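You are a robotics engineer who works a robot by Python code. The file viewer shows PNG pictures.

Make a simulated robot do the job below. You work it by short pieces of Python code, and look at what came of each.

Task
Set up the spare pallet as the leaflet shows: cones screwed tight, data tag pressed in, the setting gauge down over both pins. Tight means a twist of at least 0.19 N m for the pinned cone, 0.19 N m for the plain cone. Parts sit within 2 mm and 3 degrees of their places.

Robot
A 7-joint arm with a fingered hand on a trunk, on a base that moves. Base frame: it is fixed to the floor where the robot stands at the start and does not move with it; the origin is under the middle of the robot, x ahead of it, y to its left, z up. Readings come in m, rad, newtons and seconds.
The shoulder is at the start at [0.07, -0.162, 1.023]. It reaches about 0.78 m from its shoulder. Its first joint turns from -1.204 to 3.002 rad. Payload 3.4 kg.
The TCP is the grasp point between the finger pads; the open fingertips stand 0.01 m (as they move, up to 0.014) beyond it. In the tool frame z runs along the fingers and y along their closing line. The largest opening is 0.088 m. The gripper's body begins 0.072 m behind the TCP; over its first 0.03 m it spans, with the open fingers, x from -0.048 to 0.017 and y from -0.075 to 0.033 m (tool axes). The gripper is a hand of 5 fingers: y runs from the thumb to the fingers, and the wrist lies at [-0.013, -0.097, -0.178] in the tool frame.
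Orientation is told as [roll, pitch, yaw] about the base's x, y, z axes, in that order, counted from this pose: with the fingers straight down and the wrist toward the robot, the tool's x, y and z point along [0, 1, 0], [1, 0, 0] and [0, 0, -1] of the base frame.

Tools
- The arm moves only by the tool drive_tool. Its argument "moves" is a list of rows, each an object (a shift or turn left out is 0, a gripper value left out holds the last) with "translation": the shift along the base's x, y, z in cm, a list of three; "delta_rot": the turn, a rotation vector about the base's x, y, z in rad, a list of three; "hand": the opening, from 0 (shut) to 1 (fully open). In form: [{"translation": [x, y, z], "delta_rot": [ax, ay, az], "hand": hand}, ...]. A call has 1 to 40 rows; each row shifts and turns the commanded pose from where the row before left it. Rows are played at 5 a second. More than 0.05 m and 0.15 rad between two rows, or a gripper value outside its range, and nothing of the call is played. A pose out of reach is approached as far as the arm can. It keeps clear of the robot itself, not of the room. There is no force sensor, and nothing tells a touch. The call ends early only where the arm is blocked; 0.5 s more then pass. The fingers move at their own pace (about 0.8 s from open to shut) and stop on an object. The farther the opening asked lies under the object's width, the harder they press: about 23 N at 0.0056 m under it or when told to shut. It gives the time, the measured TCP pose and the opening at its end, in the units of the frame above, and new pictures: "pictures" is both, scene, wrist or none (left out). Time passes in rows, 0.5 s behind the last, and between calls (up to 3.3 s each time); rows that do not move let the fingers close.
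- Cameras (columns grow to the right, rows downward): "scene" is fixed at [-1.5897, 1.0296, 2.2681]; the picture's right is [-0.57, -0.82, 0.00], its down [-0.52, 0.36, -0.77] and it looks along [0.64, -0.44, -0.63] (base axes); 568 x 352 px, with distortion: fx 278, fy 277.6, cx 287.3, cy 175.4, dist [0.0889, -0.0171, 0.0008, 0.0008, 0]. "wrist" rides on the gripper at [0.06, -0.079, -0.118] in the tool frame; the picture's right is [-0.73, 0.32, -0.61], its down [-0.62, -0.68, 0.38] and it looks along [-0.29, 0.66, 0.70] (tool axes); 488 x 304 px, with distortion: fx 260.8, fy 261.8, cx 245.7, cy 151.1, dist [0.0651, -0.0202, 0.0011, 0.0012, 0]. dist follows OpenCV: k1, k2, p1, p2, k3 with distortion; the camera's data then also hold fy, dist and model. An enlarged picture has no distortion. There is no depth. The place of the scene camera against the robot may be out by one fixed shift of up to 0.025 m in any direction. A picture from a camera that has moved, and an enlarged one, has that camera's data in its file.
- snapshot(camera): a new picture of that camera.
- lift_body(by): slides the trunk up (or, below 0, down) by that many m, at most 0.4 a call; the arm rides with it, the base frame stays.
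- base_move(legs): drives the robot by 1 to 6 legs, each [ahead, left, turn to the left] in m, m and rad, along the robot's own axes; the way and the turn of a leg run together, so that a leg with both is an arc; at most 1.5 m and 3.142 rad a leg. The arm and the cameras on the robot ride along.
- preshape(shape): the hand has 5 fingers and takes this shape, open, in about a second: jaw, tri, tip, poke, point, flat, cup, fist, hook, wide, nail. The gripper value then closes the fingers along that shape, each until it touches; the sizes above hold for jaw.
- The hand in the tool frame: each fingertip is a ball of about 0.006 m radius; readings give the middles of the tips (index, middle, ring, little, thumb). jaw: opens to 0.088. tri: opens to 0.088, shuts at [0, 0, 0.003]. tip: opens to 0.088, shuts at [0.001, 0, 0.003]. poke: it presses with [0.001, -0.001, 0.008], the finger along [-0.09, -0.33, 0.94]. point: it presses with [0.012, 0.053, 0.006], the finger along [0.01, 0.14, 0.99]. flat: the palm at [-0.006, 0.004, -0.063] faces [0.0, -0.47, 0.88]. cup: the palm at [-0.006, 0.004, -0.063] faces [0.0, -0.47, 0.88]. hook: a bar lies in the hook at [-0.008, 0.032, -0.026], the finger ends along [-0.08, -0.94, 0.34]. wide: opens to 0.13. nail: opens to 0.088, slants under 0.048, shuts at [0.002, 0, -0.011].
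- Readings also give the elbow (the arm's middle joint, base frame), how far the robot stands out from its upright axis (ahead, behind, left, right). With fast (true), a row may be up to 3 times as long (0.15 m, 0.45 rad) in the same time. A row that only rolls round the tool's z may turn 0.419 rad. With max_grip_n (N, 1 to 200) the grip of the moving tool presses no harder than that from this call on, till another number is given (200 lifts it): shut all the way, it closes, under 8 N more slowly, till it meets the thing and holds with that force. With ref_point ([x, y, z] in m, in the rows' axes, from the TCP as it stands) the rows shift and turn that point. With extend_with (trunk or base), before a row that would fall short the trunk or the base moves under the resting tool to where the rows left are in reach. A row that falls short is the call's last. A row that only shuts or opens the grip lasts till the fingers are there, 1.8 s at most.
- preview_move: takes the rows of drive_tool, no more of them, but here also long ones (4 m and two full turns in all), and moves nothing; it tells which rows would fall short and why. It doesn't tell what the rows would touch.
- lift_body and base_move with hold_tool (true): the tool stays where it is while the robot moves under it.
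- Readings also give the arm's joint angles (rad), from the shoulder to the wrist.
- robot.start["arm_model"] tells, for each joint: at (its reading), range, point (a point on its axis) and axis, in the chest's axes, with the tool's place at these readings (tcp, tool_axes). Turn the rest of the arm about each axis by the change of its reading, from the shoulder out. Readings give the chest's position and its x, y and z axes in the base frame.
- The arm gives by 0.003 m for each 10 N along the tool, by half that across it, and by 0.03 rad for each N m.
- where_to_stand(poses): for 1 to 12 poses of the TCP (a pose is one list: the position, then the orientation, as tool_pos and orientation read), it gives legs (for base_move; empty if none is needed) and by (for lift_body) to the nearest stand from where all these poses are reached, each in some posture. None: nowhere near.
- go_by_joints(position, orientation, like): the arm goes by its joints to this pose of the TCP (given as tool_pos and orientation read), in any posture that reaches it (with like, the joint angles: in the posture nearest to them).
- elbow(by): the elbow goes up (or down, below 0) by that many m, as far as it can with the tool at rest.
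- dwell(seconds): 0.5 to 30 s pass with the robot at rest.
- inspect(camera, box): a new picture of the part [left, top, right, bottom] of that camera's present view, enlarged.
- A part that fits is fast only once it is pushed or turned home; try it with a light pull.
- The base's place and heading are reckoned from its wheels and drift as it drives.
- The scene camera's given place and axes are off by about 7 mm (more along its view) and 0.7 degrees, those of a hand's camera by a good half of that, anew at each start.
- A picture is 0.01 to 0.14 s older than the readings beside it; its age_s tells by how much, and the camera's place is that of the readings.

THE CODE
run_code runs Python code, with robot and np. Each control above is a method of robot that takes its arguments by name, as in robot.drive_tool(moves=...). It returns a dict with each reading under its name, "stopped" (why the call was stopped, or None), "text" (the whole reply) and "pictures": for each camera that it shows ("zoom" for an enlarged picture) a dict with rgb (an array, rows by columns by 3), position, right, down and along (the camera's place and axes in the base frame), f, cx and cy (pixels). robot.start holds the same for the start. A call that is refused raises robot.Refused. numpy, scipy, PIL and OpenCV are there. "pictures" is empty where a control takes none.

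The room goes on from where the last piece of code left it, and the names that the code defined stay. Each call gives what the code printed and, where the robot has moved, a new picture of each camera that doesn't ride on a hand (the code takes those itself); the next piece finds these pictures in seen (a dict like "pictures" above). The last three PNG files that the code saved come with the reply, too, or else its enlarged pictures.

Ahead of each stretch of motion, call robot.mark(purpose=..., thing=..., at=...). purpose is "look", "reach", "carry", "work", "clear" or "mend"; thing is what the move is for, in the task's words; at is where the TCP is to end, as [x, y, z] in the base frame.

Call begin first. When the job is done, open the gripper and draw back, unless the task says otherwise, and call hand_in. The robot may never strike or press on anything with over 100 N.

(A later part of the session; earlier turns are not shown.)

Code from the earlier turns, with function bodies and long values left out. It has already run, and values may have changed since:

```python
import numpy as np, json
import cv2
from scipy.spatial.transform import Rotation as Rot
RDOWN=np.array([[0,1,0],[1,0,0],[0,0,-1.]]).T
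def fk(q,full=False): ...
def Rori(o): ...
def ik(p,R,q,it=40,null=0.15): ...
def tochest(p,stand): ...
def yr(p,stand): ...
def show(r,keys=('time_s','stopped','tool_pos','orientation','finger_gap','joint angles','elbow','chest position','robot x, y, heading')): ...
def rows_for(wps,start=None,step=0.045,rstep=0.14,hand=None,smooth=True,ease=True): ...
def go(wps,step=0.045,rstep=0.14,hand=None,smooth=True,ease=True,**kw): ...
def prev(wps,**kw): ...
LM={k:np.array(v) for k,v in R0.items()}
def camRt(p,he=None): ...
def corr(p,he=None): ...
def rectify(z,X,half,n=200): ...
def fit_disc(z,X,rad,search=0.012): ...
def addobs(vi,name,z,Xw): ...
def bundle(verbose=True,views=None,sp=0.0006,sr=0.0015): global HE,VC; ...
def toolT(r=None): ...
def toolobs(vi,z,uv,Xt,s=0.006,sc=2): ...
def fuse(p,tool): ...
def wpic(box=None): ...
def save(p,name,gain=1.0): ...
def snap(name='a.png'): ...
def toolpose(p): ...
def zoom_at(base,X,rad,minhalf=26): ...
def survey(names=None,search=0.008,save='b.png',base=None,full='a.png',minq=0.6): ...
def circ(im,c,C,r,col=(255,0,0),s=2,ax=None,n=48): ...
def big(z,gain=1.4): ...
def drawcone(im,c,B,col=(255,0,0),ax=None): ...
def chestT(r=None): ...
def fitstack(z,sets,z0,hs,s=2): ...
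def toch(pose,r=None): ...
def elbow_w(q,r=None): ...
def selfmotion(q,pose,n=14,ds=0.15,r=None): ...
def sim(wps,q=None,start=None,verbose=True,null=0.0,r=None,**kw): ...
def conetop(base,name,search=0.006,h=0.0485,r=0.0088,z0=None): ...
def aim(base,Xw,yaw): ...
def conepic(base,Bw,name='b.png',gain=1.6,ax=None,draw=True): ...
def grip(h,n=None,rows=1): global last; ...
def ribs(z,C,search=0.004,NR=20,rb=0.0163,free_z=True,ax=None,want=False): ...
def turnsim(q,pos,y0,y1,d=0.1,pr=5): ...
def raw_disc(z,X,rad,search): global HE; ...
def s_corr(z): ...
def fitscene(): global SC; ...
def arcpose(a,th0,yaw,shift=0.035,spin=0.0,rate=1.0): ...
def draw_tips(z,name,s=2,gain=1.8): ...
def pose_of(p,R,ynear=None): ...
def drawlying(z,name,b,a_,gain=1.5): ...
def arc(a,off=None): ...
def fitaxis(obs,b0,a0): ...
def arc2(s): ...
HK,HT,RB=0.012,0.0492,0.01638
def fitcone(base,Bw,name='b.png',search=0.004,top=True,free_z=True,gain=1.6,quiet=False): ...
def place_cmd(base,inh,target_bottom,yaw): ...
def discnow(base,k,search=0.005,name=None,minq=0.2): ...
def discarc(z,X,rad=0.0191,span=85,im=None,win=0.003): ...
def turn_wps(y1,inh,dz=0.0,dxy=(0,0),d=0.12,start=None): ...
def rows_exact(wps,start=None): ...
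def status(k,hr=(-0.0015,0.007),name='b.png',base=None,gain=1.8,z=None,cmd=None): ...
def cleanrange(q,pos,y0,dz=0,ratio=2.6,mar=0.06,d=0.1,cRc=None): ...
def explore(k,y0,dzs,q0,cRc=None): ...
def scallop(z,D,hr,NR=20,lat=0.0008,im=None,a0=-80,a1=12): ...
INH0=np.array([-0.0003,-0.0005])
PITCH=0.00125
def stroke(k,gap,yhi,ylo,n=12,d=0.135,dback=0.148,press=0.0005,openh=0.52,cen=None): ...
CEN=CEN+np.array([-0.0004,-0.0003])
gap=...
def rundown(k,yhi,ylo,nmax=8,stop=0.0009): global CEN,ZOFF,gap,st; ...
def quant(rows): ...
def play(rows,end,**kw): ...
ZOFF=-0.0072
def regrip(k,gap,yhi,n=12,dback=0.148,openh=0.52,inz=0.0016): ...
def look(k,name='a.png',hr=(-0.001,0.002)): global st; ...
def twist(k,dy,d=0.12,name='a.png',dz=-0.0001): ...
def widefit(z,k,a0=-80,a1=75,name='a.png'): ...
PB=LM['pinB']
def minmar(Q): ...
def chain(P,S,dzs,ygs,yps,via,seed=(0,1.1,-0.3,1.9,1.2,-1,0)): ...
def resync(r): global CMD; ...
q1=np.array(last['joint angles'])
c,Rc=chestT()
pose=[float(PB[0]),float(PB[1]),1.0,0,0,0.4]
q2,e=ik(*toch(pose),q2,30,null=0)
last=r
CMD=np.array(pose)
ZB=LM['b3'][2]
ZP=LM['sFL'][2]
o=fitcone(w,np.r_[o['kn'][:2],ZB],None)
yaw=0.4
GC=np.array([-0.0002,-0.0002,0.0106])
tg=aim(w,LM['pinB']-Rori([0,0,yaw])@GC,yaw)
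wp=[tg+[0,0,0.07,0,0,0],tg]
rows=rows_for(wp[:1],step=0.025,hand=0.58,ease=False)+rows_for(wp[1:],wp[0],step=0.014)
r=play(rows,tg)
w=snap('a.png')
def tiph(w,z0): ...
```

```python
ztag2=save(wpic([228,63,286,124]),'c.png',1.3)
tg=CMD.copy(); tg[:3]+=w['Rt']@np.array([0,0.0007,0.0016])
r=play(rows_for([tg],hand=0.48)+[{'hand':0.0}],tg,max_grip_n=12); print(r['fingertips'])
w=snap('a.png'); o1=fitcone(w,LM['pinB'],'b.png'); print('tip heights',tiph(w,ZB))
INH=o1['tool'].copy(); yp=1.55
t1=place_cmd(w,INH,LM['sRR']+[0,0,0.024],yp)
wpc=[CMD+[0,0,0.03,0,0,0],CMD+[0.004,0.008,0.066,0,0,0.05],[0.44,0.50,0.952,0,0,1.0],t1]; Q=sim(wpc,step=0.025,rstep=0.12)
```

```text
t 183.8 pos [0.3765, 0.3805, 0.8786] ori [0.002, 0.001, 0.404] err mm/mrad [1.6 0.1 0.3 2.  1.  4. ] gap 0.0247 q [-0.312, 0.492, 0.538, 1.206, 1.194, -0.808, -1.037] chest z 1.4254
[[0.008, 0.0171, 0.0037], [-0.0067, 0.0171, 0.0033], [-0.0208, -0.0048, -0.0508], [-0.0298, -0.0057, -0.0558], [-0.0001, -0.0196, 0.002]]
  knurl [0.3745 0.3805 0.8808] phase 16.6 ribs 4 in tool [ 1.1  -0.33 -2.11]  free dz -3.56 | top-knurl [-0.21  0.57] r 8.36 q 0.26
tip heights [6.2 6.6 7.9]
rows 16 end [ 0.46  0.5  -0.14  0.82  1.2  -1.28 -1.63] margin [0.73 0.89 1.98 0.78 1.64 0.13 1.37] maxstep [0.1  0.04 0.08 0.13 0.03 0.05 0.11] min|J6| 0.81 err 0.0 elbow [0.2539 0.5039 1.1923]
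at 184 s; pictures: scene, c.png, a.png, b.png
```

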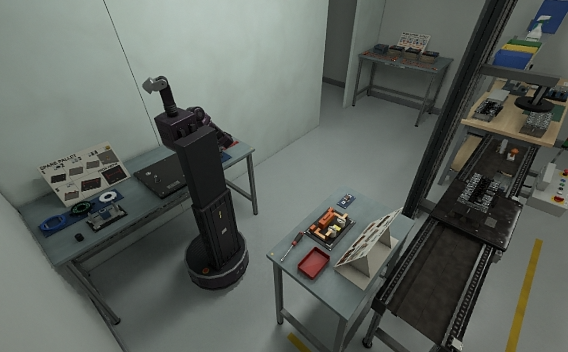

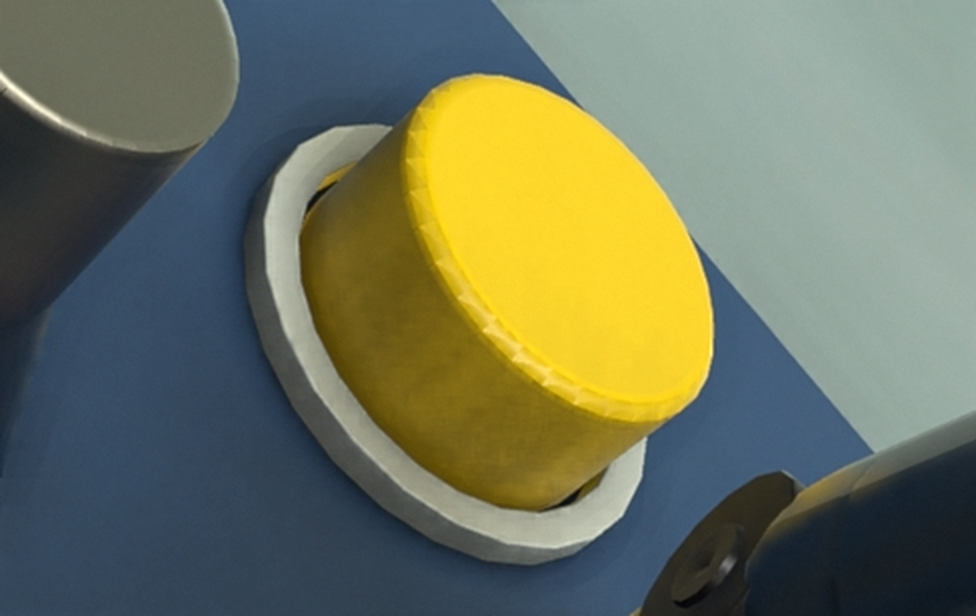

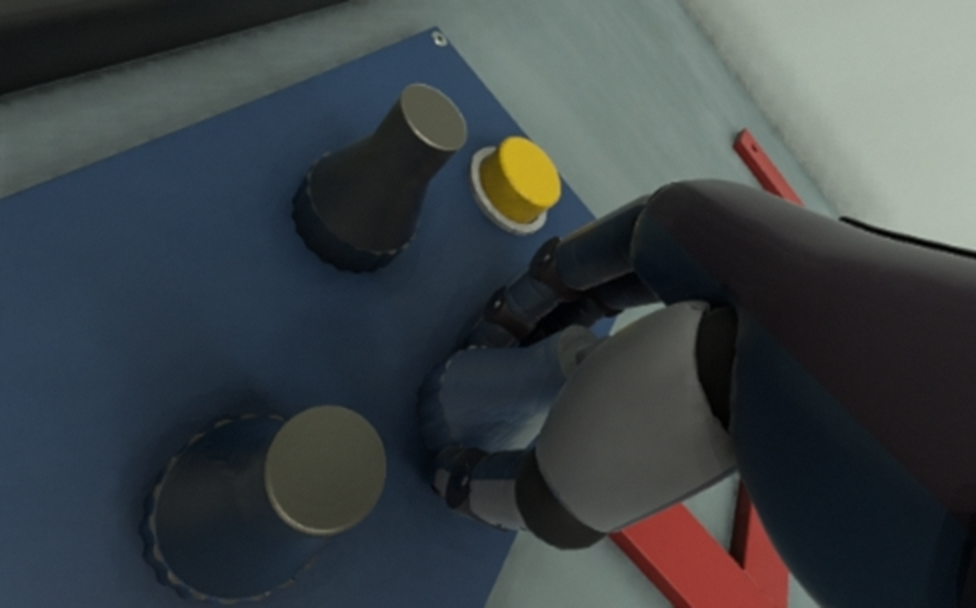

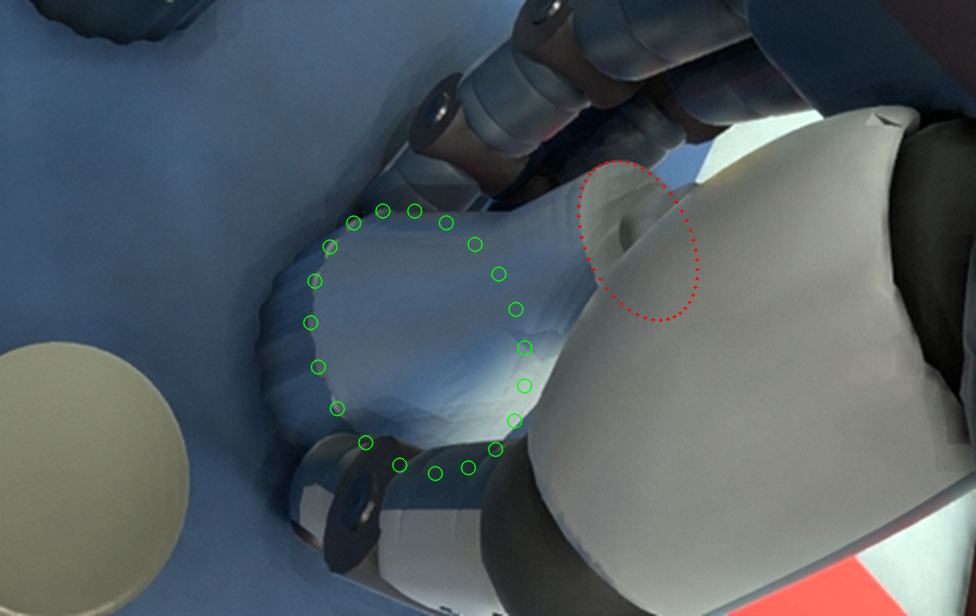

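```python
robot.mark(purpose='carry',thing='pinned cone',at=[float(LM['sRR'][0]),float(LM['sRR'][1]),float(ZP+0.016)])
INH[2]=-0.0018
r=go(wpc,step=0.025,rstep=0.12); print(r['fingertips'],r["joints allow a turn about the tool's z of"])
w=survey(['sRR','scrRR','scrRM','sRL','scrRL'],minq=0.4)
o2=fitcone(w,w['tcp']+w['Rt']@INH-[0,0,HK],'c.png',search=0.002); D=discnow(w,'sRR'); print((o2['kn']-D)*1000)
```

```text
t 187.6 pos [0.4883, 0.6126, 0.9208] ori [0.0, 0.004, 1.548] err mm/mrad [-0.3 -0.6 -1.   0.   4.  -2. ] gap 0.0237 q [0.45, 0.524, -0.19, 0.836, 1.246, -1.26, -1.616] chest z 1.4255
[[0.008, 0.0174, 0.0045], [-0.0074, 0.0158, 0.0031], [-0.0213, -0.0042, -0.0548], [-0.031, -0.005, -0.0598], [0.0011, -0.02, 0.0025]] [3.491, -0.349]
14 sRR d mm [-1.39 -1.41] r 18.98 q 0.56
14 scrRR d mm [-1.48 -1.44] r 5.15 q 1.0
14 scrRM d mm [-0.2   0.34] r 5.18 q 0.88
  knurl [0.4877 0.6118 0.9227] phase 6.9 ribs 0 in tool [ 1.12 -0.48 -1.8 ]  free dz -3.04 | top-knurl [-0.08  0.52] r 8.97 q 0.39
  disc sRR [0.4864 0.6107 0.8883] r 18.97 q 0.56
[ 1.3202  1.1159 34.4532]
at 188 s; pictures: scene, a.png, b.png, c.png
```

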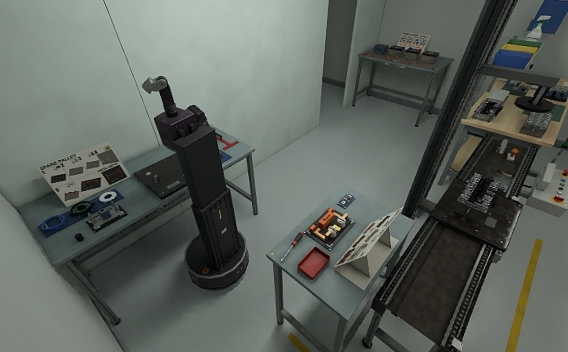

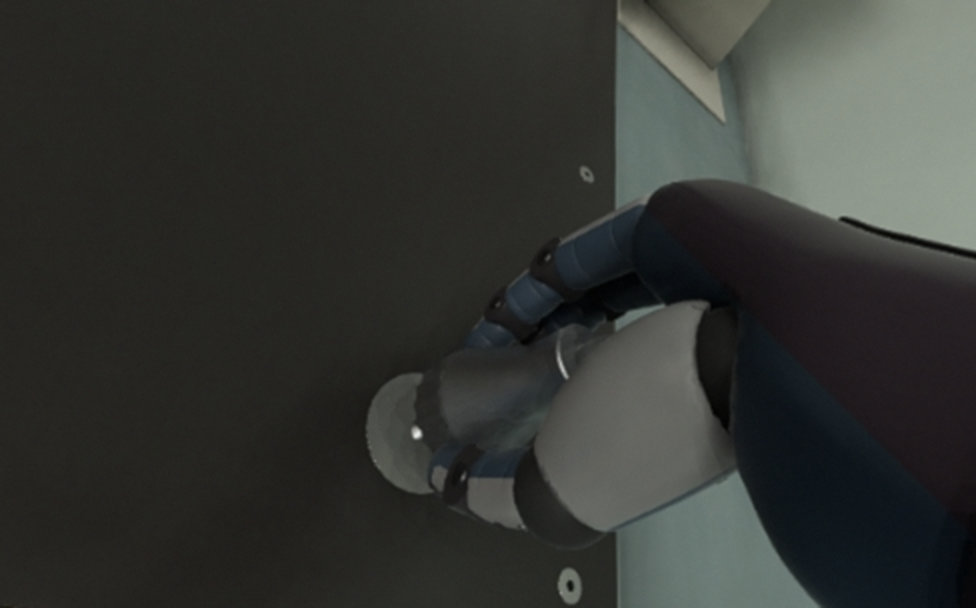

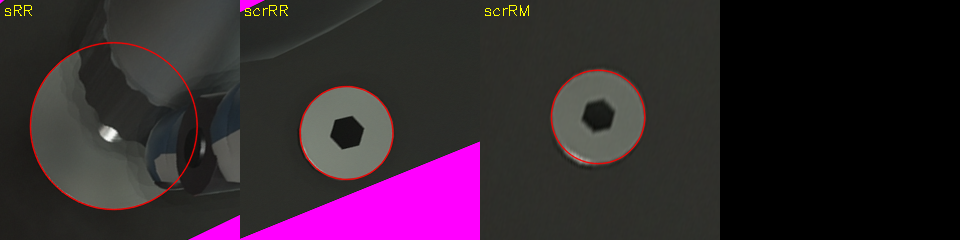

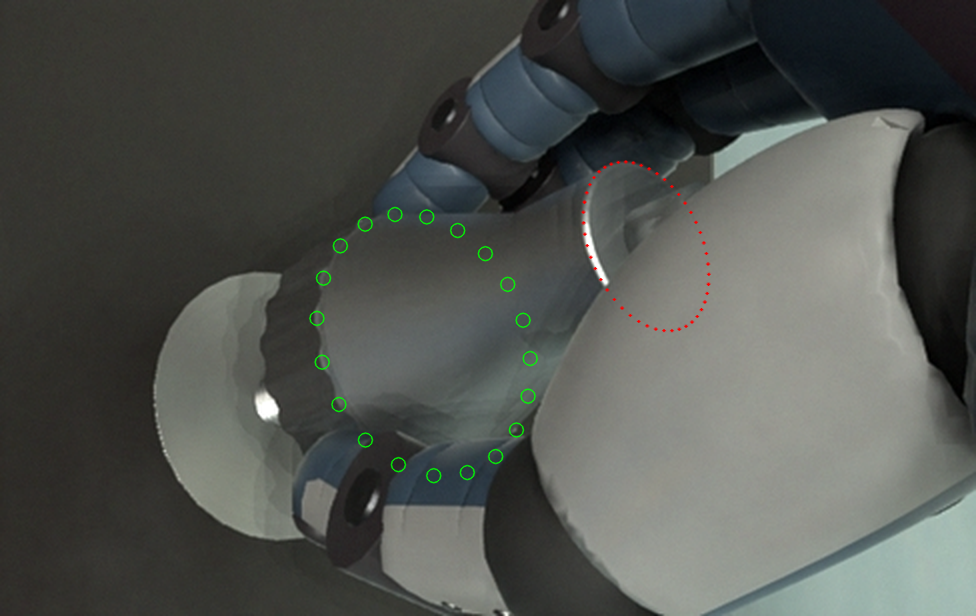

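```python
INH=o2['tool'].copy(); D=D+[0.0003,0.0004,-0.0006]
t1=place_cmd(w,INH,D+[0,0,0.015],CMD[5]); t2=t1-[0,0,0.0118,0,0,0]
r=play(rows_for([t1],step=0.005)+rows_for([t2],t1,step=0.002,ease=False),t2); print(r['fingertips'])
bundle(verbose=False); print(LM['sRR'])
st=status('sRR',hr=(0.002,0.014),name='a.png')
```

```text
t 189.5 pos [0.4882, 0.6125, 0.9033] ori [-0.001, 0.002, 1.547] err mm/mrad [ 0.6  0.1  1.4 -1.   2.  -3. ] gap 0.0237 q [0.492, 0.492, -0.19, 0.693, 1.25, -1.223, -1.714] chest z 1.4258
[[0.008, 0.0174, 0.0045], [-0.0074, 0.0158, 0.0031], [-0.0213, -0.0042, -0.0548], [-0.031, -0.005, -0.0598], [0.0011, -0.02, 0.0025]]
[0.4868 0.6112 0.8885]
  sRR gap 5.49 side -0.06 | phase 8.9 (q 0.96, rim 43) | disc-LM [0.5 0.9] | in tool [ 1.3 -0.4 -2.3] | tcp-cmd [1.1 0.  1.7]
at 189 s; pictures: scene, a.png
```

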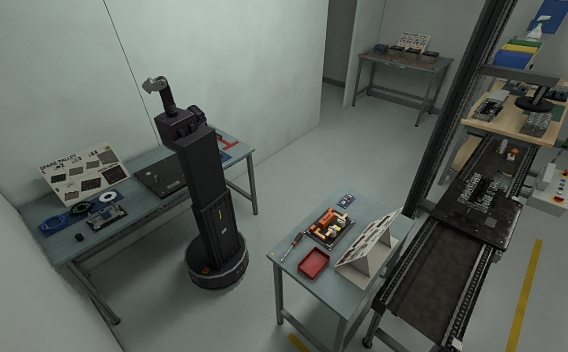

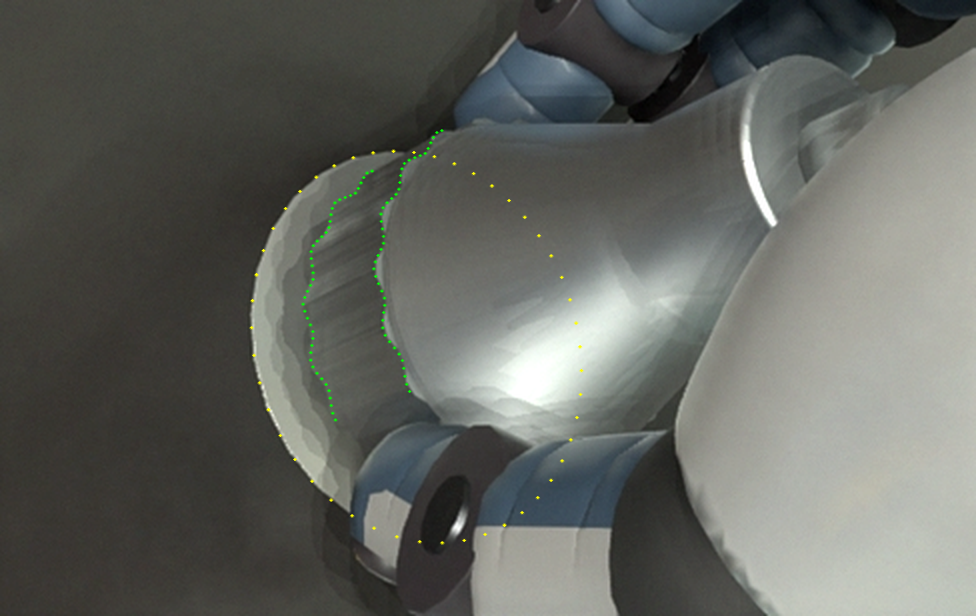

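```python
robot.mark(purpose='work',thing='pinned cone',at=[float(LM['sRR'][0]),float(LM['sRR'][1]),float(ZP+0.011)])
BIAS=0.0006
def stroke(k,gap,yhi,ylo,n=12,d=0.14,dback=0.148,press=0.0004,openh=0.52):
    global TOTAL
    r=regrip(k,gap,yhi,n,dback,openh)
    if r['stopped']: return r
    drop=min(max(gap,0),PITCH*(yhi-ylo)/(2*np.pi)); fw=turn_wps(ylo,INH0,dz=-drop-press,d=d); TOTAL+=yhi-ylo
    return play(rows_exact(fw),fw[-1])
def rundown(k,yhi,ylo,nmax=8):
    global gap,st,ZOFF,CEN
    for i in range(nmax):
        r=stroke(k,gap,yhi,ylo)
        if r['stopped']: break
        st=status(k,hr=(gap-0.0015,gap+0.002),name='a.png'); prog=gap-(st['h']-BIAS); gap=st['h']-BIAS
        ZOFF+=0.5*(st['tool'][2]+0.0024)
        CEN=CEN+0.25*(st['z']['Rt']@np.r_[st['tool'][:2]-INH0,0])[:2]
        print('     total',round(TOTAL,2),'progress',round(prog*1000,2),last["joints allow a turn about the tool's z of"])
        if prog<0.00015 or gap<PITCH*(yhi-ylo)/(2*np.pi)+0.0001 or abs(st['tool'][2]+0.0024)>0.0028 or np.linalg.norm(st['tool'][:2])>0.003: break
    print('ZOFF',ZOFF,'CEN-LM',(CEN-LM[k][:2])*1000)
def first_stroke(k,ylo,inh,lift=0.0006):
    global TOTAL,CEN,ZOFF,gap,st
    wp=turn_wps(ylo,inh,dz=lift,d=0.135); Q=sim(wp,rstep=0.14,smooth=False); TOTAL=CMD[5]-ylo
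    CEN=CMD[:2]+(Rori(CMD[3:])@np.r_[inh[:2],0])[:2]
    r=play(rows_exact(wp),wp[-1]); st=status(k,hr=(0.003,0.007),name='a.png'); gap=st['h']-BIAS; print(r["joints allow a turn about the tool's z of"],'CEN-LM',(CEN-LM[k][:2])*1000)
first_stroke('sRR',-1.45,np.array([0.0011,-0.0004]))
```

```text
rows 22 end [ 0.54 -0.21  0.64  0.92 -1.16 -1.28  1.64] margin [1.23 0.17 1.92 0.64 1.61 0.13 1.27] maxstep [0.08 0.08 0.06 0.13 0.17 0.08 0.2 ] min|J6| 0.82 err 0.0 elbow [0.2162 0.6946 1.1743]
t 194.6 pos [0.4847, 0.611, 0.9044] ori [0.001, -0.007, -1.455] err mm/mrad [-0.7 -0.5  1.9  1.  -7.  -5. ] gap 0.0222 q [0.473, -0.089, 0.333, 0.92, -0.894, -1.417, 1.728] chest z 1.4255
  sRR gap 4.79 side 0.06 | phase 0.3 (q 1.14, rim 43) | disc-LM [0.4 0.2] | in tool [ 1.3  0.1 -1.3] | tcp-cmd [ 0.5 -0.2  1.4]
[0.524, -3.142] CEN-LM [-0.3691  0.864 ]
at 195 s; pictures: scene, a.png
```

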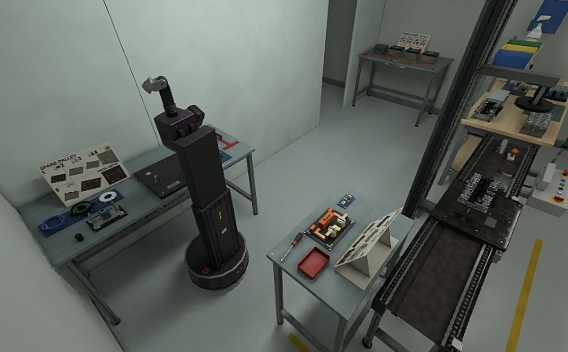

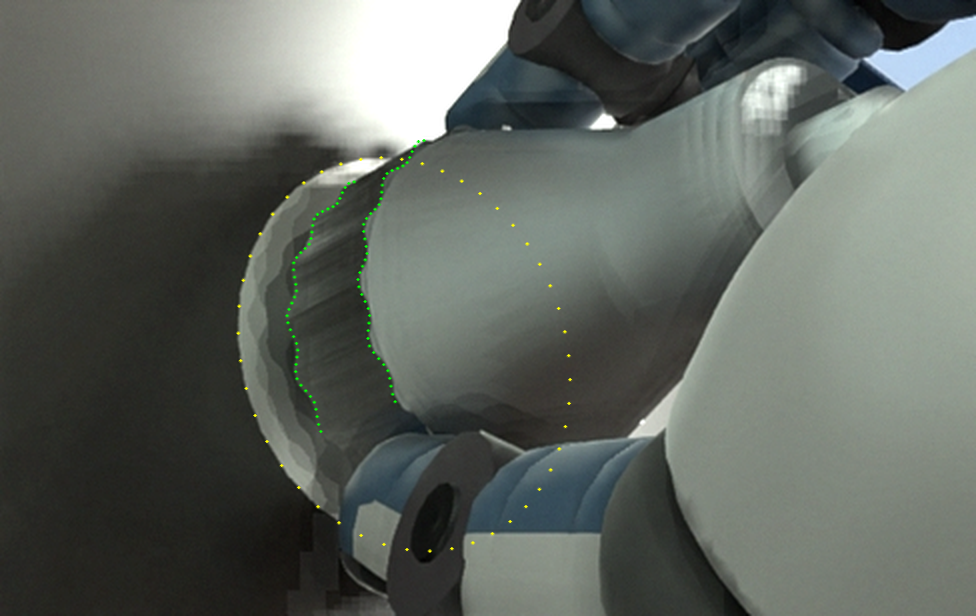

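```python
ZOFF=-0.0004; CEN=CEN+np.array([-0.0002,-0.0002])
rundown('sRR',1.5,-1.4,7)
```

```text
t 202.7 pos [0.4876, 0.6124, 0.9031] ori [0.0, -0.002, 1.501] err mm/mrad [ 1.6  0.  -0.4  0.  -2.   1. ] gap 0.0254 q [0.513, 0.63, -0.607, 0.756, 1.628, -1.033, -1.627] chest z 1.4261
t 208.1 pos [0.4868, 0.6118, 0.9023] ori [-0.001, 0.006, -1.396] err mm/mrad [ 0.2  0.4 -0.2 -1.   6.   4. ] gap 0.0242 q [0.442, -0.073, 0.29, 0.972, -0.841, -1.412, 1.674] chest z 1.4256
  sRR gap 4.01 side 0.05 | phase 1.5 (q 1.19, rim 40) | disc-LM [-0.4  1.2] | in tool [-0.3 -0.8 -2.6] | tcp-cmd [ 0.2  0.2 -0.6]
     total 5.9 progress 0.78 [0.524, -3.142]
t 215.7 pos [0.4874, 0.6116, 0.9017] ori [-0.001, -0.006, 1.499] err mm/mrad [ 1.4 -0.9 -1.1 -1.  -6.  -1. ] gap 0.0242 q [0.524, 0.646, -0.665, 0.761, 1.679, -1.011, -1.627] chest z 1.4256
t 220.6 pos [0.4872, 0.6123, 0.9017] ori [0.001, 0.001, -1.4] err mm/mrad [ 0.6  0.8 -0.1  1.   1.   0. ] gap 0.0236 q [0.447, -0.066, 0.279, 0.958, -0.834, -1.415, 1.688] chest z 1.4253
  sRR gap 3.63 side -0.05 | phase 12.8 (q 1.26, rim 39) | disc-LM [-0.2  1.1] | in tool [-1.6 -0.5 -2.2] | tcp-cmd [1.6 0.5 0.1]
     total 8.8 progress 0.37 [0.524, -3.142]
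t 227.5 pos [0.4864, 0.6124, 0.9028] ori [0.001, -0.002, 1.503] err mm/mrad [ 0.7 -0.   0.5  1.  -2.   3. ] gap 0.0249 q [0.531, 0.648, -0.682, 0.752, 1.693, -1.009, -1.632] chest z 1.427
t 232.4 pos [0.4858, 0.6136, 0.9025] ori [0.002, 0.005, -1.399] err mm/mrad [-0.5  2.1  1.2  2.   5.   1. ] gap 0.0244 q [0.443, -0.068, 0.283, 0.96, -0.836, -1.41, 1.684] chest z 1.4263
  sRR gap 3.04 side 0.09 | phase 9.2 (q 1.13, rim 41) | disc-LM [0.  1.5] | in tool [ 0.7  0.1 -1.6] | tcp-cmd [-0.1  1.3  0.6]
     total 11.7 progress 0.6 [0.524, -3.142]
t 239.4 pos [0.486, 0.6134, 0.9023] ori [0.002, -0.003, 1.501] err mm/mrad [ 0.1  1.1  1.   2.  -3.   1. ] gap 0.0248 q [0.532, 0.649, -0.688, 0.749, 1.702, -1.009, -1.639] chest z 1.4255
t 244.3 pos [0.4864, 0.6117, 0.9001] ori [0.002, 0.003, -1.396] err mm/mrad [-0.2  0.3 -0.2  2.   3.   4. ] gap 0.0222 q [0.443, -0.054, 0.253, 0.951, -0.81, -1.417, 1.698] chest z 1.4252
  sRR gap 2.47 side 0.01 | phase 9.8 (q 1.23, rim 38) | disc-LM [-0.8  0.6] | in tool [-0.8 -0.2 -2.2] | tcp-cmd [0.3 0.4 0.4]
     total 14.6 progress 0.56 [0.524, -3.142]
t 251.3 pos [0.4864, 0.6127, 0.8997] ori [0.004, 0.0, 1.503] err mm/mrad [ 0.6  0.5 -0.9  4.   0.   3. ] gap 0.0262 q [0.538, 0.642, -0.691, 0.737, 1.7, -1.007, -1.642] chest z 1.424
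t 256.2 pos [0.4874, 0.6105, 0.8998] ori [0.001, -0.001, -1.397] err mm/mrad [ 0.9 -0.8  0.1  1.  -1.   3. ] gap 0.0238 q [0.443, -0.061, 0.269, 0.949, -0.831, -1.407, 1.696] chest z 1.4256
  sRR gap 1.94 side -0.02 | phase 4.1 (q 1.19, rim 39) | disc-LM [-0.3  0.8] | in tool [-0.9 -1.3 -2.6] | tcp-cmd [ 1.2 -0.4  0.1]
     total 17.5 progress 0.53 [0.524, -3.142]
t 263.2 pos [0.4848, 0.6122, 0.8995] ori [0.001, -0.004, 1.5] err mm/mrad [-0.8 -0.2 -0.7  1.  -4.   0. ] gap 0.026 q [0.522, 0.625, -0.621, 0.733, 1.644, -1.031, -1.644] chest z 1.4251
t 268.0 pos [0.4862, 0.6114, 0.8988] ori [0.001, 0.0, -1.396] err mm/mrad [-0.1 -0.  -0.5  1.   0.   4. ] gap 0.0248 q [0.436, -0.044, 0.23, 0.951, -0.794, -1.421, 1.707] chest z 1.4252
  sRR gap 1.43 side 0.01 | phase 3.3 (q 1.13, rim 40) | disc-LM [-0.7  0.3] | in tool [ 0.2 -0.3 -2.6] | tcp-cmd [-0.3 -0.2  0. ]
     total 20.4 progress 0.51 [0.524, -3.142]
t 274.9 pos [0.4853, 0.6117, 0.9] ori [0.003, -0.005, 1.502] err mm/mrad [-0.5 -0.7  0.2  3.  -5.   2. ] gap 0.026 q [0.52, 0.628, -0.627, 0.731, 1.653, -1.03, -1.651] chest z 1.4256
t 279.7 pos [0.4889, 0.6125, 0.8987] ori [-0.003, 0.002, -1.394] err mm/mrad [ 2.5  1.1 -0.2 -3.   2.   6. ] gap 0.0247 q [0.443, -0.038, 0.223, 0.935, -0.787, -1.421, 1.716] chest z 1.426
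  sRR gap 1.09 side -0.06 | phase 3.9 (q 1.09, rim 38) | disc-LM [0.1 1. ] | in tool [-1.6 -0.5 -2.9] | tcp-cmd [ 2.1  0.6 -0.2]
     total 23.3 progress 0.34 [0.524, -3.142]
ZOFF -0.00035421235833705026 CEN-LM [-1.1146  0.5793]
at 280 s; pictures: scene, a.png
```

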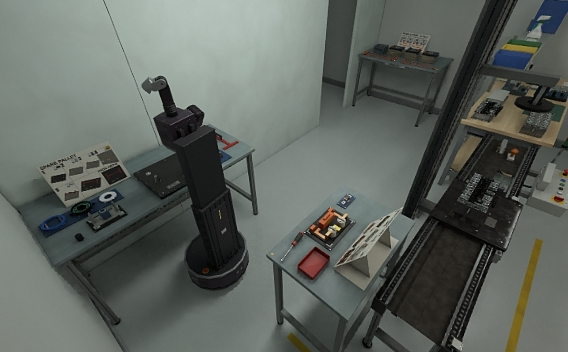

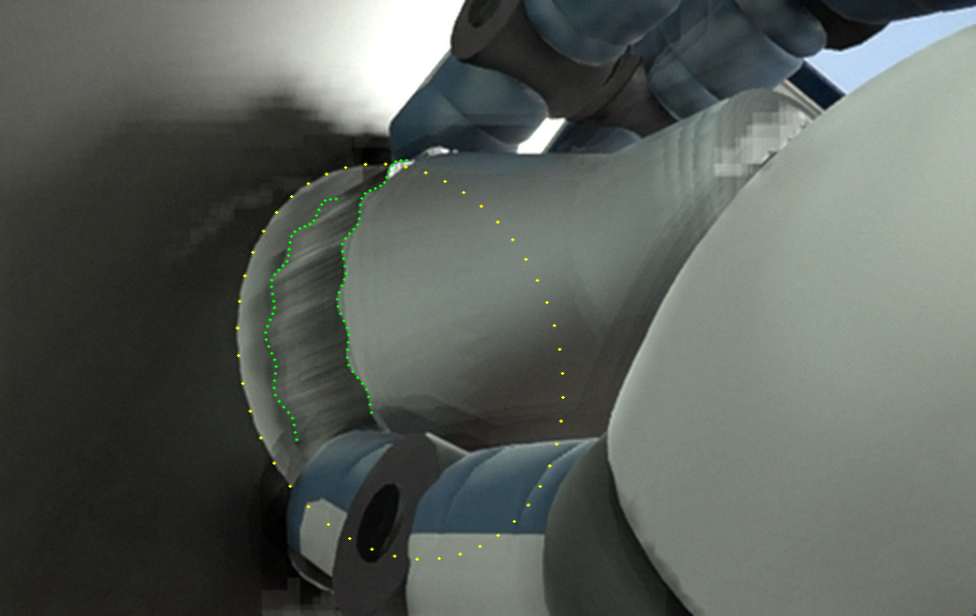

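```python
def inhand(st): return np.degrees((st['ph']-toolpose(st['z'])[5])%(np.pi/10))
def toseat(k,yhi,first,ylo,n=14):
    global TOTAL
    regrip(k,0.0003,yhi,n,inz=0.0014); ref=inhand(look(k,None)); dy=first
    while CMD[5]-dy>ylo:
        s_=twist(k,dy,d=0.13,dz=-0.0001); TOTAL+=dy; lag=(inhand(s_)-ref+4)%18-4; print('     >>> total',round(TOTAL,2),'lag',round(lag,1)); dy=0.42
        if lag>3.0: break
    return ref
ref=toseat('sRR',1.5,1.41,-1.4)
```

```text
t 287.1 pos [0.4844, 0.612, 0.8991] ori [0.003, -0.003, 1.504] err mm/mrad [-1.  -0.3 -0.6  3.  -3.   4. ] gap 0.0257 q [0.522, 0.628, -0.637, 0.733, 1.658, -1.026, -1.648] chest z 1.4264
  sRR gap 1.07 side -0.08 | phase 3.4 (q 0.85, rim 37) | disc-LM [-0.2 -0.4] | in tool [-2.5 -0.1 -2.7] | tcp-cmd [-1.3 -1.2 -0.9]
     in-hand phase 7.3 yaw err mrad 2.7 tips [[0.0078, 0.0172, 0.0031], [-0.0071, 0.0194, 0.0036], [0.0, -0.0185, 0.0011]]
t 289.9 pos [0.4855, 0.6126, 0.8994] ori [0.007, -0.002, 0.097] err mm/mrad [-0.7  0.5 -0.2  7.  -2.   7. ] gap 0.0238 q [0.082, 0.483, -0.258, 1.401, 0.161, -0.801, 0.576] chest z 1.4252
  sRR gap 0.65 side -0.02 | phase 9.6 (q 1.00, rim 36) | disc-LM [-0.6 -0.1] | in tool [-1.6  0.6 -1.7] | tcp-cmd [-0.7  0.5 -0.2]
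     in-hand phase 4.1 yaw err mrad 5.7 tips [[0.0078, 0.0172, 0.0031], [-0.007, 0.0191, 0.0044], [0.0011, -0.019, 0.0015]]
     >>> total 24.71 lag -3.1
t 291.1 pos [0.4868, 0.6136, 0.9] ori [0.005, -0.001, -0.313] err mm/mrad [ 0.5  1.7  0.5  5.  -1.  17. ] gap 0.0237 q [0.101, 0.281, -0.113, 1.393, -0.199, -1.012, 0.899] chest z 1.4253
  sRR gap 0.61 side -0.01 | phase 10.5 (q 1.05, rim 39) | disc-LM [-0.3 -0.5] | in tool [-2.5  0.7 -1.6] | tcp-cmd [ 0.4  1.3 -0.1]
     in-hand phase 10.6 yaw err mrad 15.0 tips [[0.0103, 0.0173, 0.0032], [-0.007, 0.0191, 0.0044], [-0.0011, -0.0191, 0.002]]
     >>> total 25.13 lag 3.3
at 291 s; pictures: scene, a.png
```

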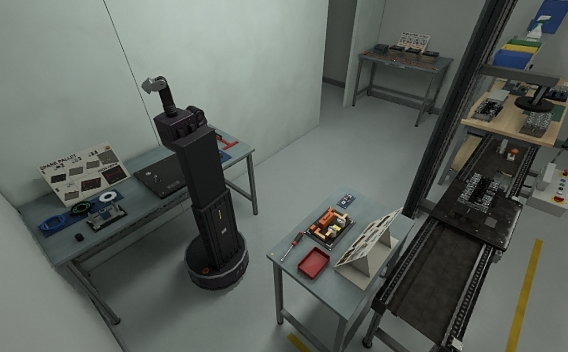

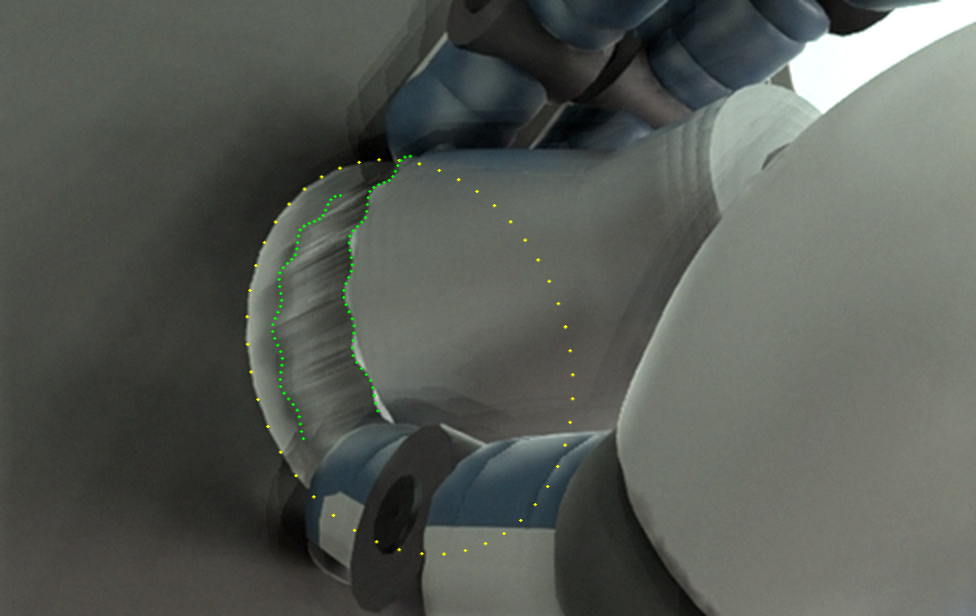

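```python
def firm(k,dy,n=20,shift=-0.0012):
    sx=Rori(CMD[3:])@np.array([shift,0,0]); wp=turn_wps(CMD[5]-dy,INH0,dxy=sx[:2],d=0.06)
    r=play([{'hand':0.0}]+rows_exact(wp),wp[-1],max_grip_n=n); return look(k,'a.png')
s_=firm('sRR',0.12)
```

```text
t 292.1 pos [0.4872, 0.6139, 0.9] ori [0.005, -0.001, -0.436] err mm/mrad [ 1.3  3.2  0.5  5.  -1.  14. ] gap 0.0222 q [0.119, 0.229, -0.082, 1.375, -0.291, -1.066, 0.995] chest z 1.4262
  sRR gap 0.60 side 0.00 | phase 4.6 (q 1.04, rim 38) | disc-LM [-0.2 -0.1] | in tool [-2.9  0.7 -1.5] | tcp-cmd [1.2 3.3 0.1]
     in-hand phase 11.7 yaw err mrad 12.6 tips [[0.0084, 0.0162, 0.0022], [-0.007, 0.0191, 0.0044], [-0.0011, -0.0191, 0.002]]
at 292 s; pictures: scene, a.png
```

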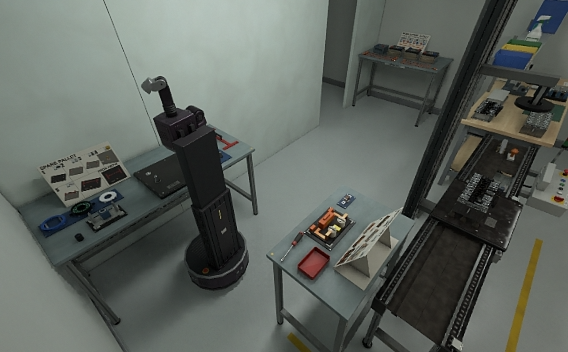

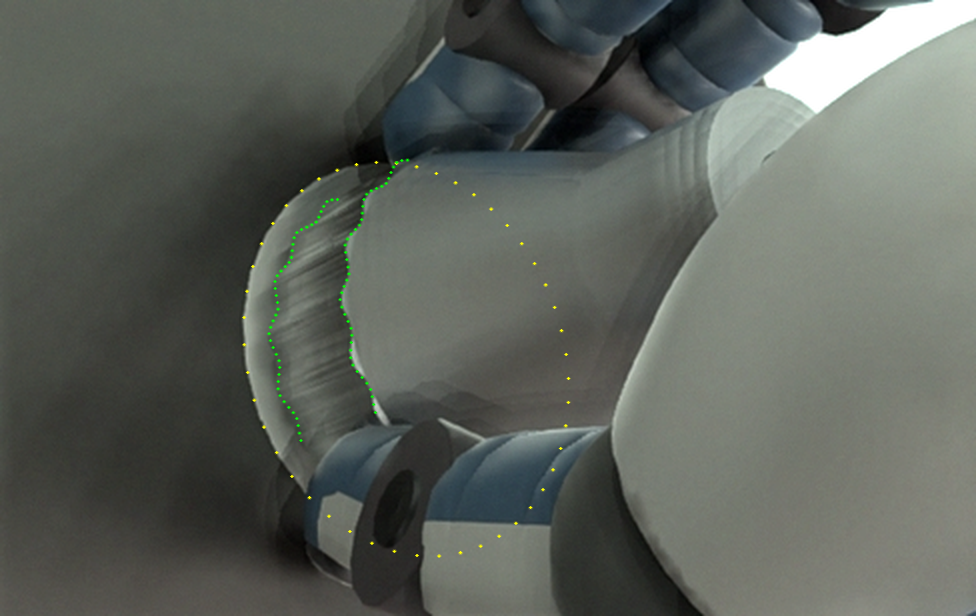

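```python
def tighten(k,n=23,step=0.14,nmax=5,maxlag=13,ref=None):
    prev_=st['ph']; ih=inhand(st); lag=0 if ref is None else (ih-ref+4)%18-4
    for i in range(nmax):
        wp=turn_wps(CMD[5]-step,INH0,d=0.07); r=play(rows_exact(wp),wp[-1],max_grip_n=n); s_=look(k,'a.png')
        moved=(np.degrees(prev_-s_['ph'])+4)%18-4; prev_=s_['ph']; lag+=np.degrees(step)-moved
        print('     >>> cone moved',round(moved,1),'of',round(np.degrees(step),1),'lag',round(lag,1))
        if moved<0.4*np.degrees(step) or lag>maxlag: break
tighten('sRR',21,ref=4.1,nmax=3)
```

```text
t 293.2 pos [0.4873, 0.6135, 0.9002] ori [0.007, -0.005, -0.574] err mm/mrad [ 1.4  2.9  0.7  7.  -5.  16. ] gap 0.0216 q [0.147, 0.208, -0.096, 1.344, -0.361, -1.14, 1.138] chest z 1.4256
  sRR gap 0.56 side -0.02 | phase 15.9 (q 1.04, rim 38) | disc-LM [-0.2 -0.4] | in tool [-2.6  0.8 -1.4] | tcp-cmd [1.5 2.8 0.2]
     in-hand phase 12.8 yaw err mrad 15.0 tips [[0.0079, 0.0172, 0.0029], [-0.007, 0.0191, 0.0044], [-0.0008, -0.0168, 0.0015]]
     >>> cone moved 6.8 of 8.0 lag 8.9
t 293.9 pos [0.4869, 0.614, 0.8987] ori [0.008, -0.004, -0.711] err mm/mrad [ 1.   3.5 -0.8  8.  -4.  19. ] gap 0.0216 q [0.18, 0.162, -0.065, 1.304, -0.436, -1.199, 1.237] chest z 1.4256
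  sRR gap 0.26 side 0.09 | phase 8.0 (q 1.02, rim 38) | disc-LM [-0.3  0.5] | in tool [-2.1  0.1 -1.6] | tcp-cmd [ 1.9  2.8 -0.4]
     in-hand phase 12.8 yaw err mrad 17.8 tips [[0.0082, 0.0161, 0.0027], [-0.0083, 0.0189, 0.0041], [-0.0009, -0.0188, 0.0018]]
     >>> cone moved 7.9 of 8.0 lag 9.0
t 294.6 pos [0.486, 0.6094, 0.8989] ori [-0.001, -0.004, -0.857] err mm/mrad [ 0.1 -1.1 -0.6 -1.  -4.  13. ] gap 0.0215 q [0.22, 0.12, -0.033, 1.25, -0.51, -1.271, 1.34] chest z 1.4259
  sRR gap 0.44 side 0.06 | phase 9.5 (q 1.03, rim 42) | disc-LM [ 0.6 -0.3] | in tool [ 2.  -0.3 -1.4] | tcp-cmd [ 0.2 -1.1 -0. ]
     in-hand phase 4.6 yaw err mrad 12.4 tips [[0.0084, 0.0165, 0.0031], [-0.0088, 0.0153, 0.0013], [0.0002, -0.0195, 0.0019]]
     >>> cone moved -1.5 of 8.0 lag 18.5
at 295 s; pictures: scene, a.png
```

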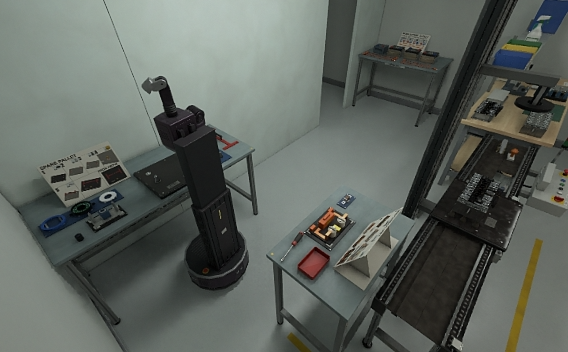

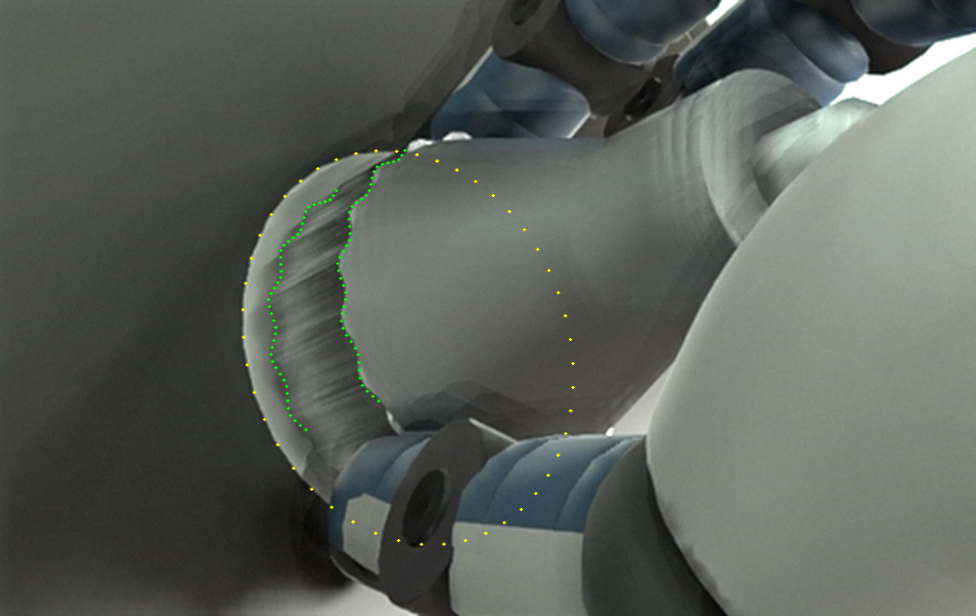

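```python
def yaw_between(a,b):
    """yaw turn of the camera between two full wrist pictures, from features on the bench"""
    ga,gb=[cv2.cvtColor(p['rgb'],cv2.COLOR_RGB2GRAY) for p in(a,b)]
    m=np.zeros_like(ga); m[:, :190]=255; m[:85,:]=255; m[:100,:300]=255
    P0=cv2.goodFeaturesToTrack(ga,120,0.02,6,mask=m); P1,s,_=cv2.calcOpticalFlowPyrLK(ga,gb,P0,None,winSize=(17,17)); P0=P0[s[:,0]==1,0];P1=P1[s[:,0]==1,0]
    return P0,P1
wl=snap('b.png'); ql=np.array(last['joint angles']); ol=toolpose(wl)
grip(0.55); s_=look('sRR','a.png'); wf=snap('c.png'); print('spring-back',(toolpose(wf)-ol)*1000,'joints',(np.array(last['joint angles'])-ql)*1000)
```

```text
t 296.1 gap 0.0478 pos [0.486, 0.6089, 0.899] [-0.004, -0.001, -0.856] tips [[0.0069, 0.03, 0.0034], [-0.0076, 0.0301, 0.0034], [0.0005, -0.0308, 0.0025]] None
  sRR gap 0.24 side 0.22 | phase 9.2 (q 0.91, rim 53) | disc-LM [ 0.7 -0.1] | in tool [ 2.6 -0.8 -1.6] | tcp-cmd [ 0.2 -1.7 -0.5]
     in-hand phase 4.4 yaw err mrad 12.8 tips [[0.0069, 0.03, 0.0034], [-0.0076, 0.0301, 0.0034], [0.0005, -0.0308, 0.0025]]
spring-back [-0.0318 -0.5716 -0.406  -3.6311  2.5431  0.3731] joints [ 3.  0.  0. -4.  2. -3. -1.]
at 296 s; pictures: scene, b.png, a.png, c.png
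```

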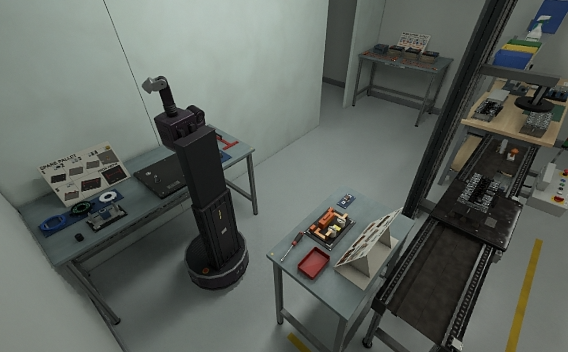

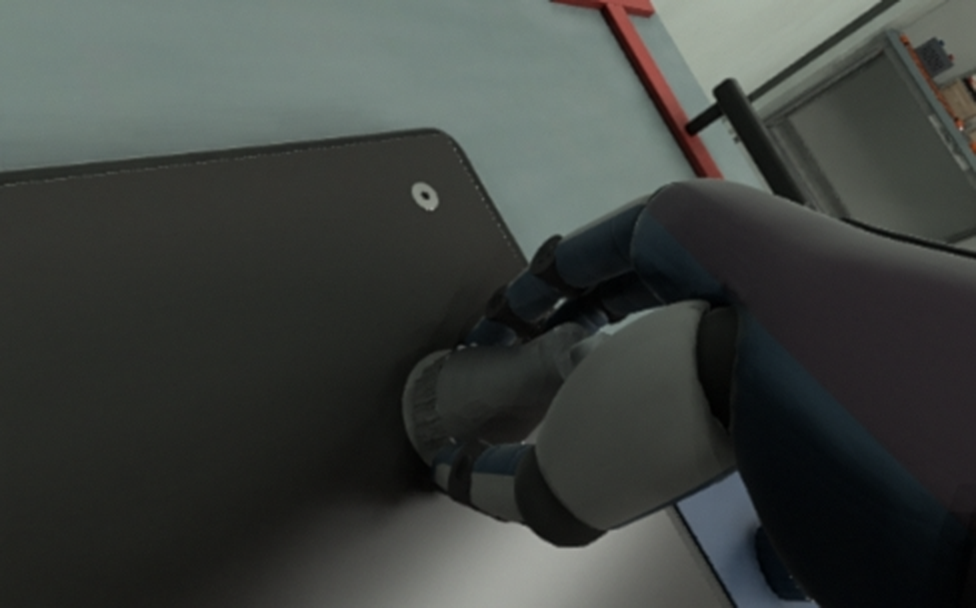

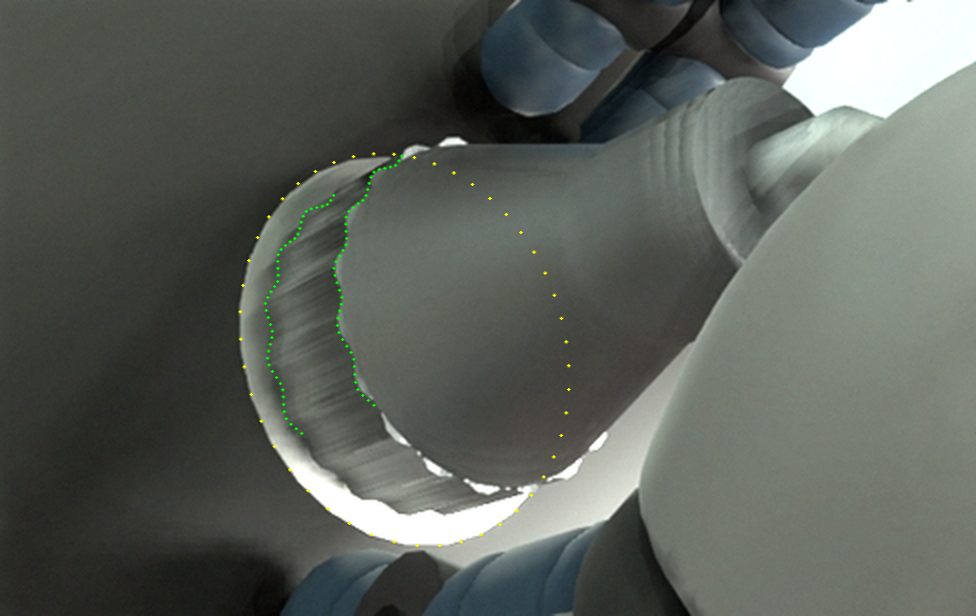

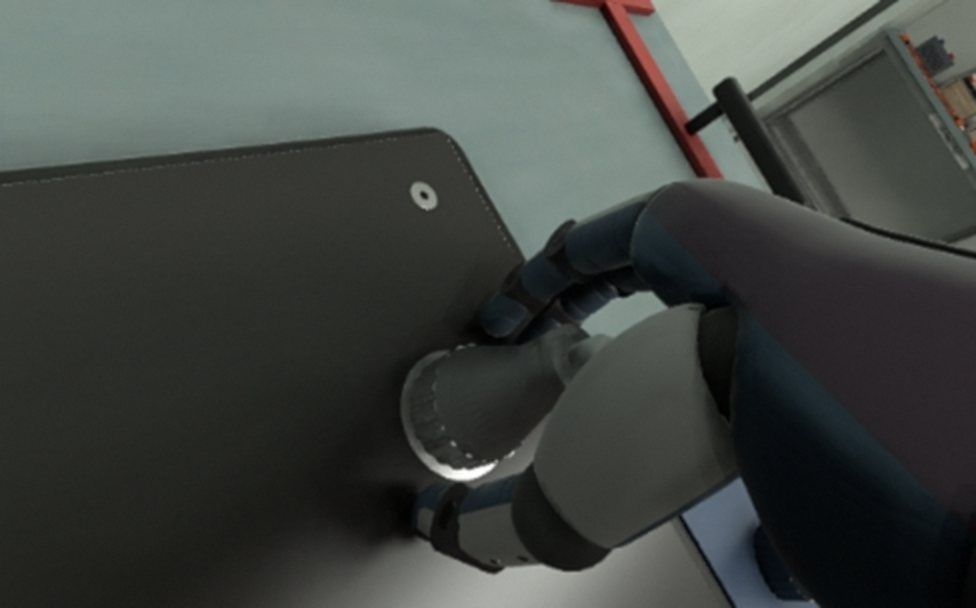

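```python
CEN=CMD[:2]+(Rori(CMD[3:])@np.r_[s_['tool'][:2]*[0.8,1],0])[:2]; print((CEN-LM['sRR'][:2])*1000)
INH0=np.array([0.0,-0.0005])
regrip('sRR',0.0,-0.2,20,inz=0.0016); s_=look('sRR','b.png')
tighten('sRR',20,nmax=1)
```

```text
[0.0982 1.213 ]
t 299.7 pos [0.4859, 0.612, 0.8984] ori [-0.001, -0.003, -0.188] err mm/mrad [-1.5 -0.3 -0.8 -1.  -3.  12. ] gap 0.0262 q [0.094, 0.361, -0.185, 1.401, -0.096, -0.956, 0.838] chest z 1.4249
  sRR gap 0.34 side -0.01 | phase 8.9 (q 1.04, rim 38) | disc-LM [-0.2  0.3] | in tool [-0.2  0.4 -2.2] | tcp-cmd [-1.1 -0.5 -0.6]
     in-hand phase 1.7 yaw err mrad 10.4 tips [[0.0071, 0.0187, 0.0033], [-0.0072, 0.0185, 0.0032], [0.0008, -0.0194, 0.0014]]
t 300.6 pos [0.4871, 0.6129, 0.8994] ori [0.005, 0.001, -0.327] err mm/mrad [-0.3  0.6  0.2  5.   1.  13. ] gap 0.0227 q [0.11, 0.3, -0.145, 1.386, -0.194, -1.025, 0.941] chest z 1.4264
  sRR gap 0.45 side -0.01 | phase 9.2 (q 1.05, rim 40) | disc-LM [0.2 0.1] | in tool [-1.6  0.6 -1.6] | tcp-cmd [-0.3  0.8  0.1]
     in-hand phase 10.0 yaw err mrad 11.9 tips [[0.0081, 0.0169, 0.003], [-0.0072, 0.0185, 0.0032], [-0.0005, -0.0185, 0.0014]]
     >>> cone moved -0.4 of 8.0 lag 8.4
at 301 s; pictures: scene, b.png, a.png
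```

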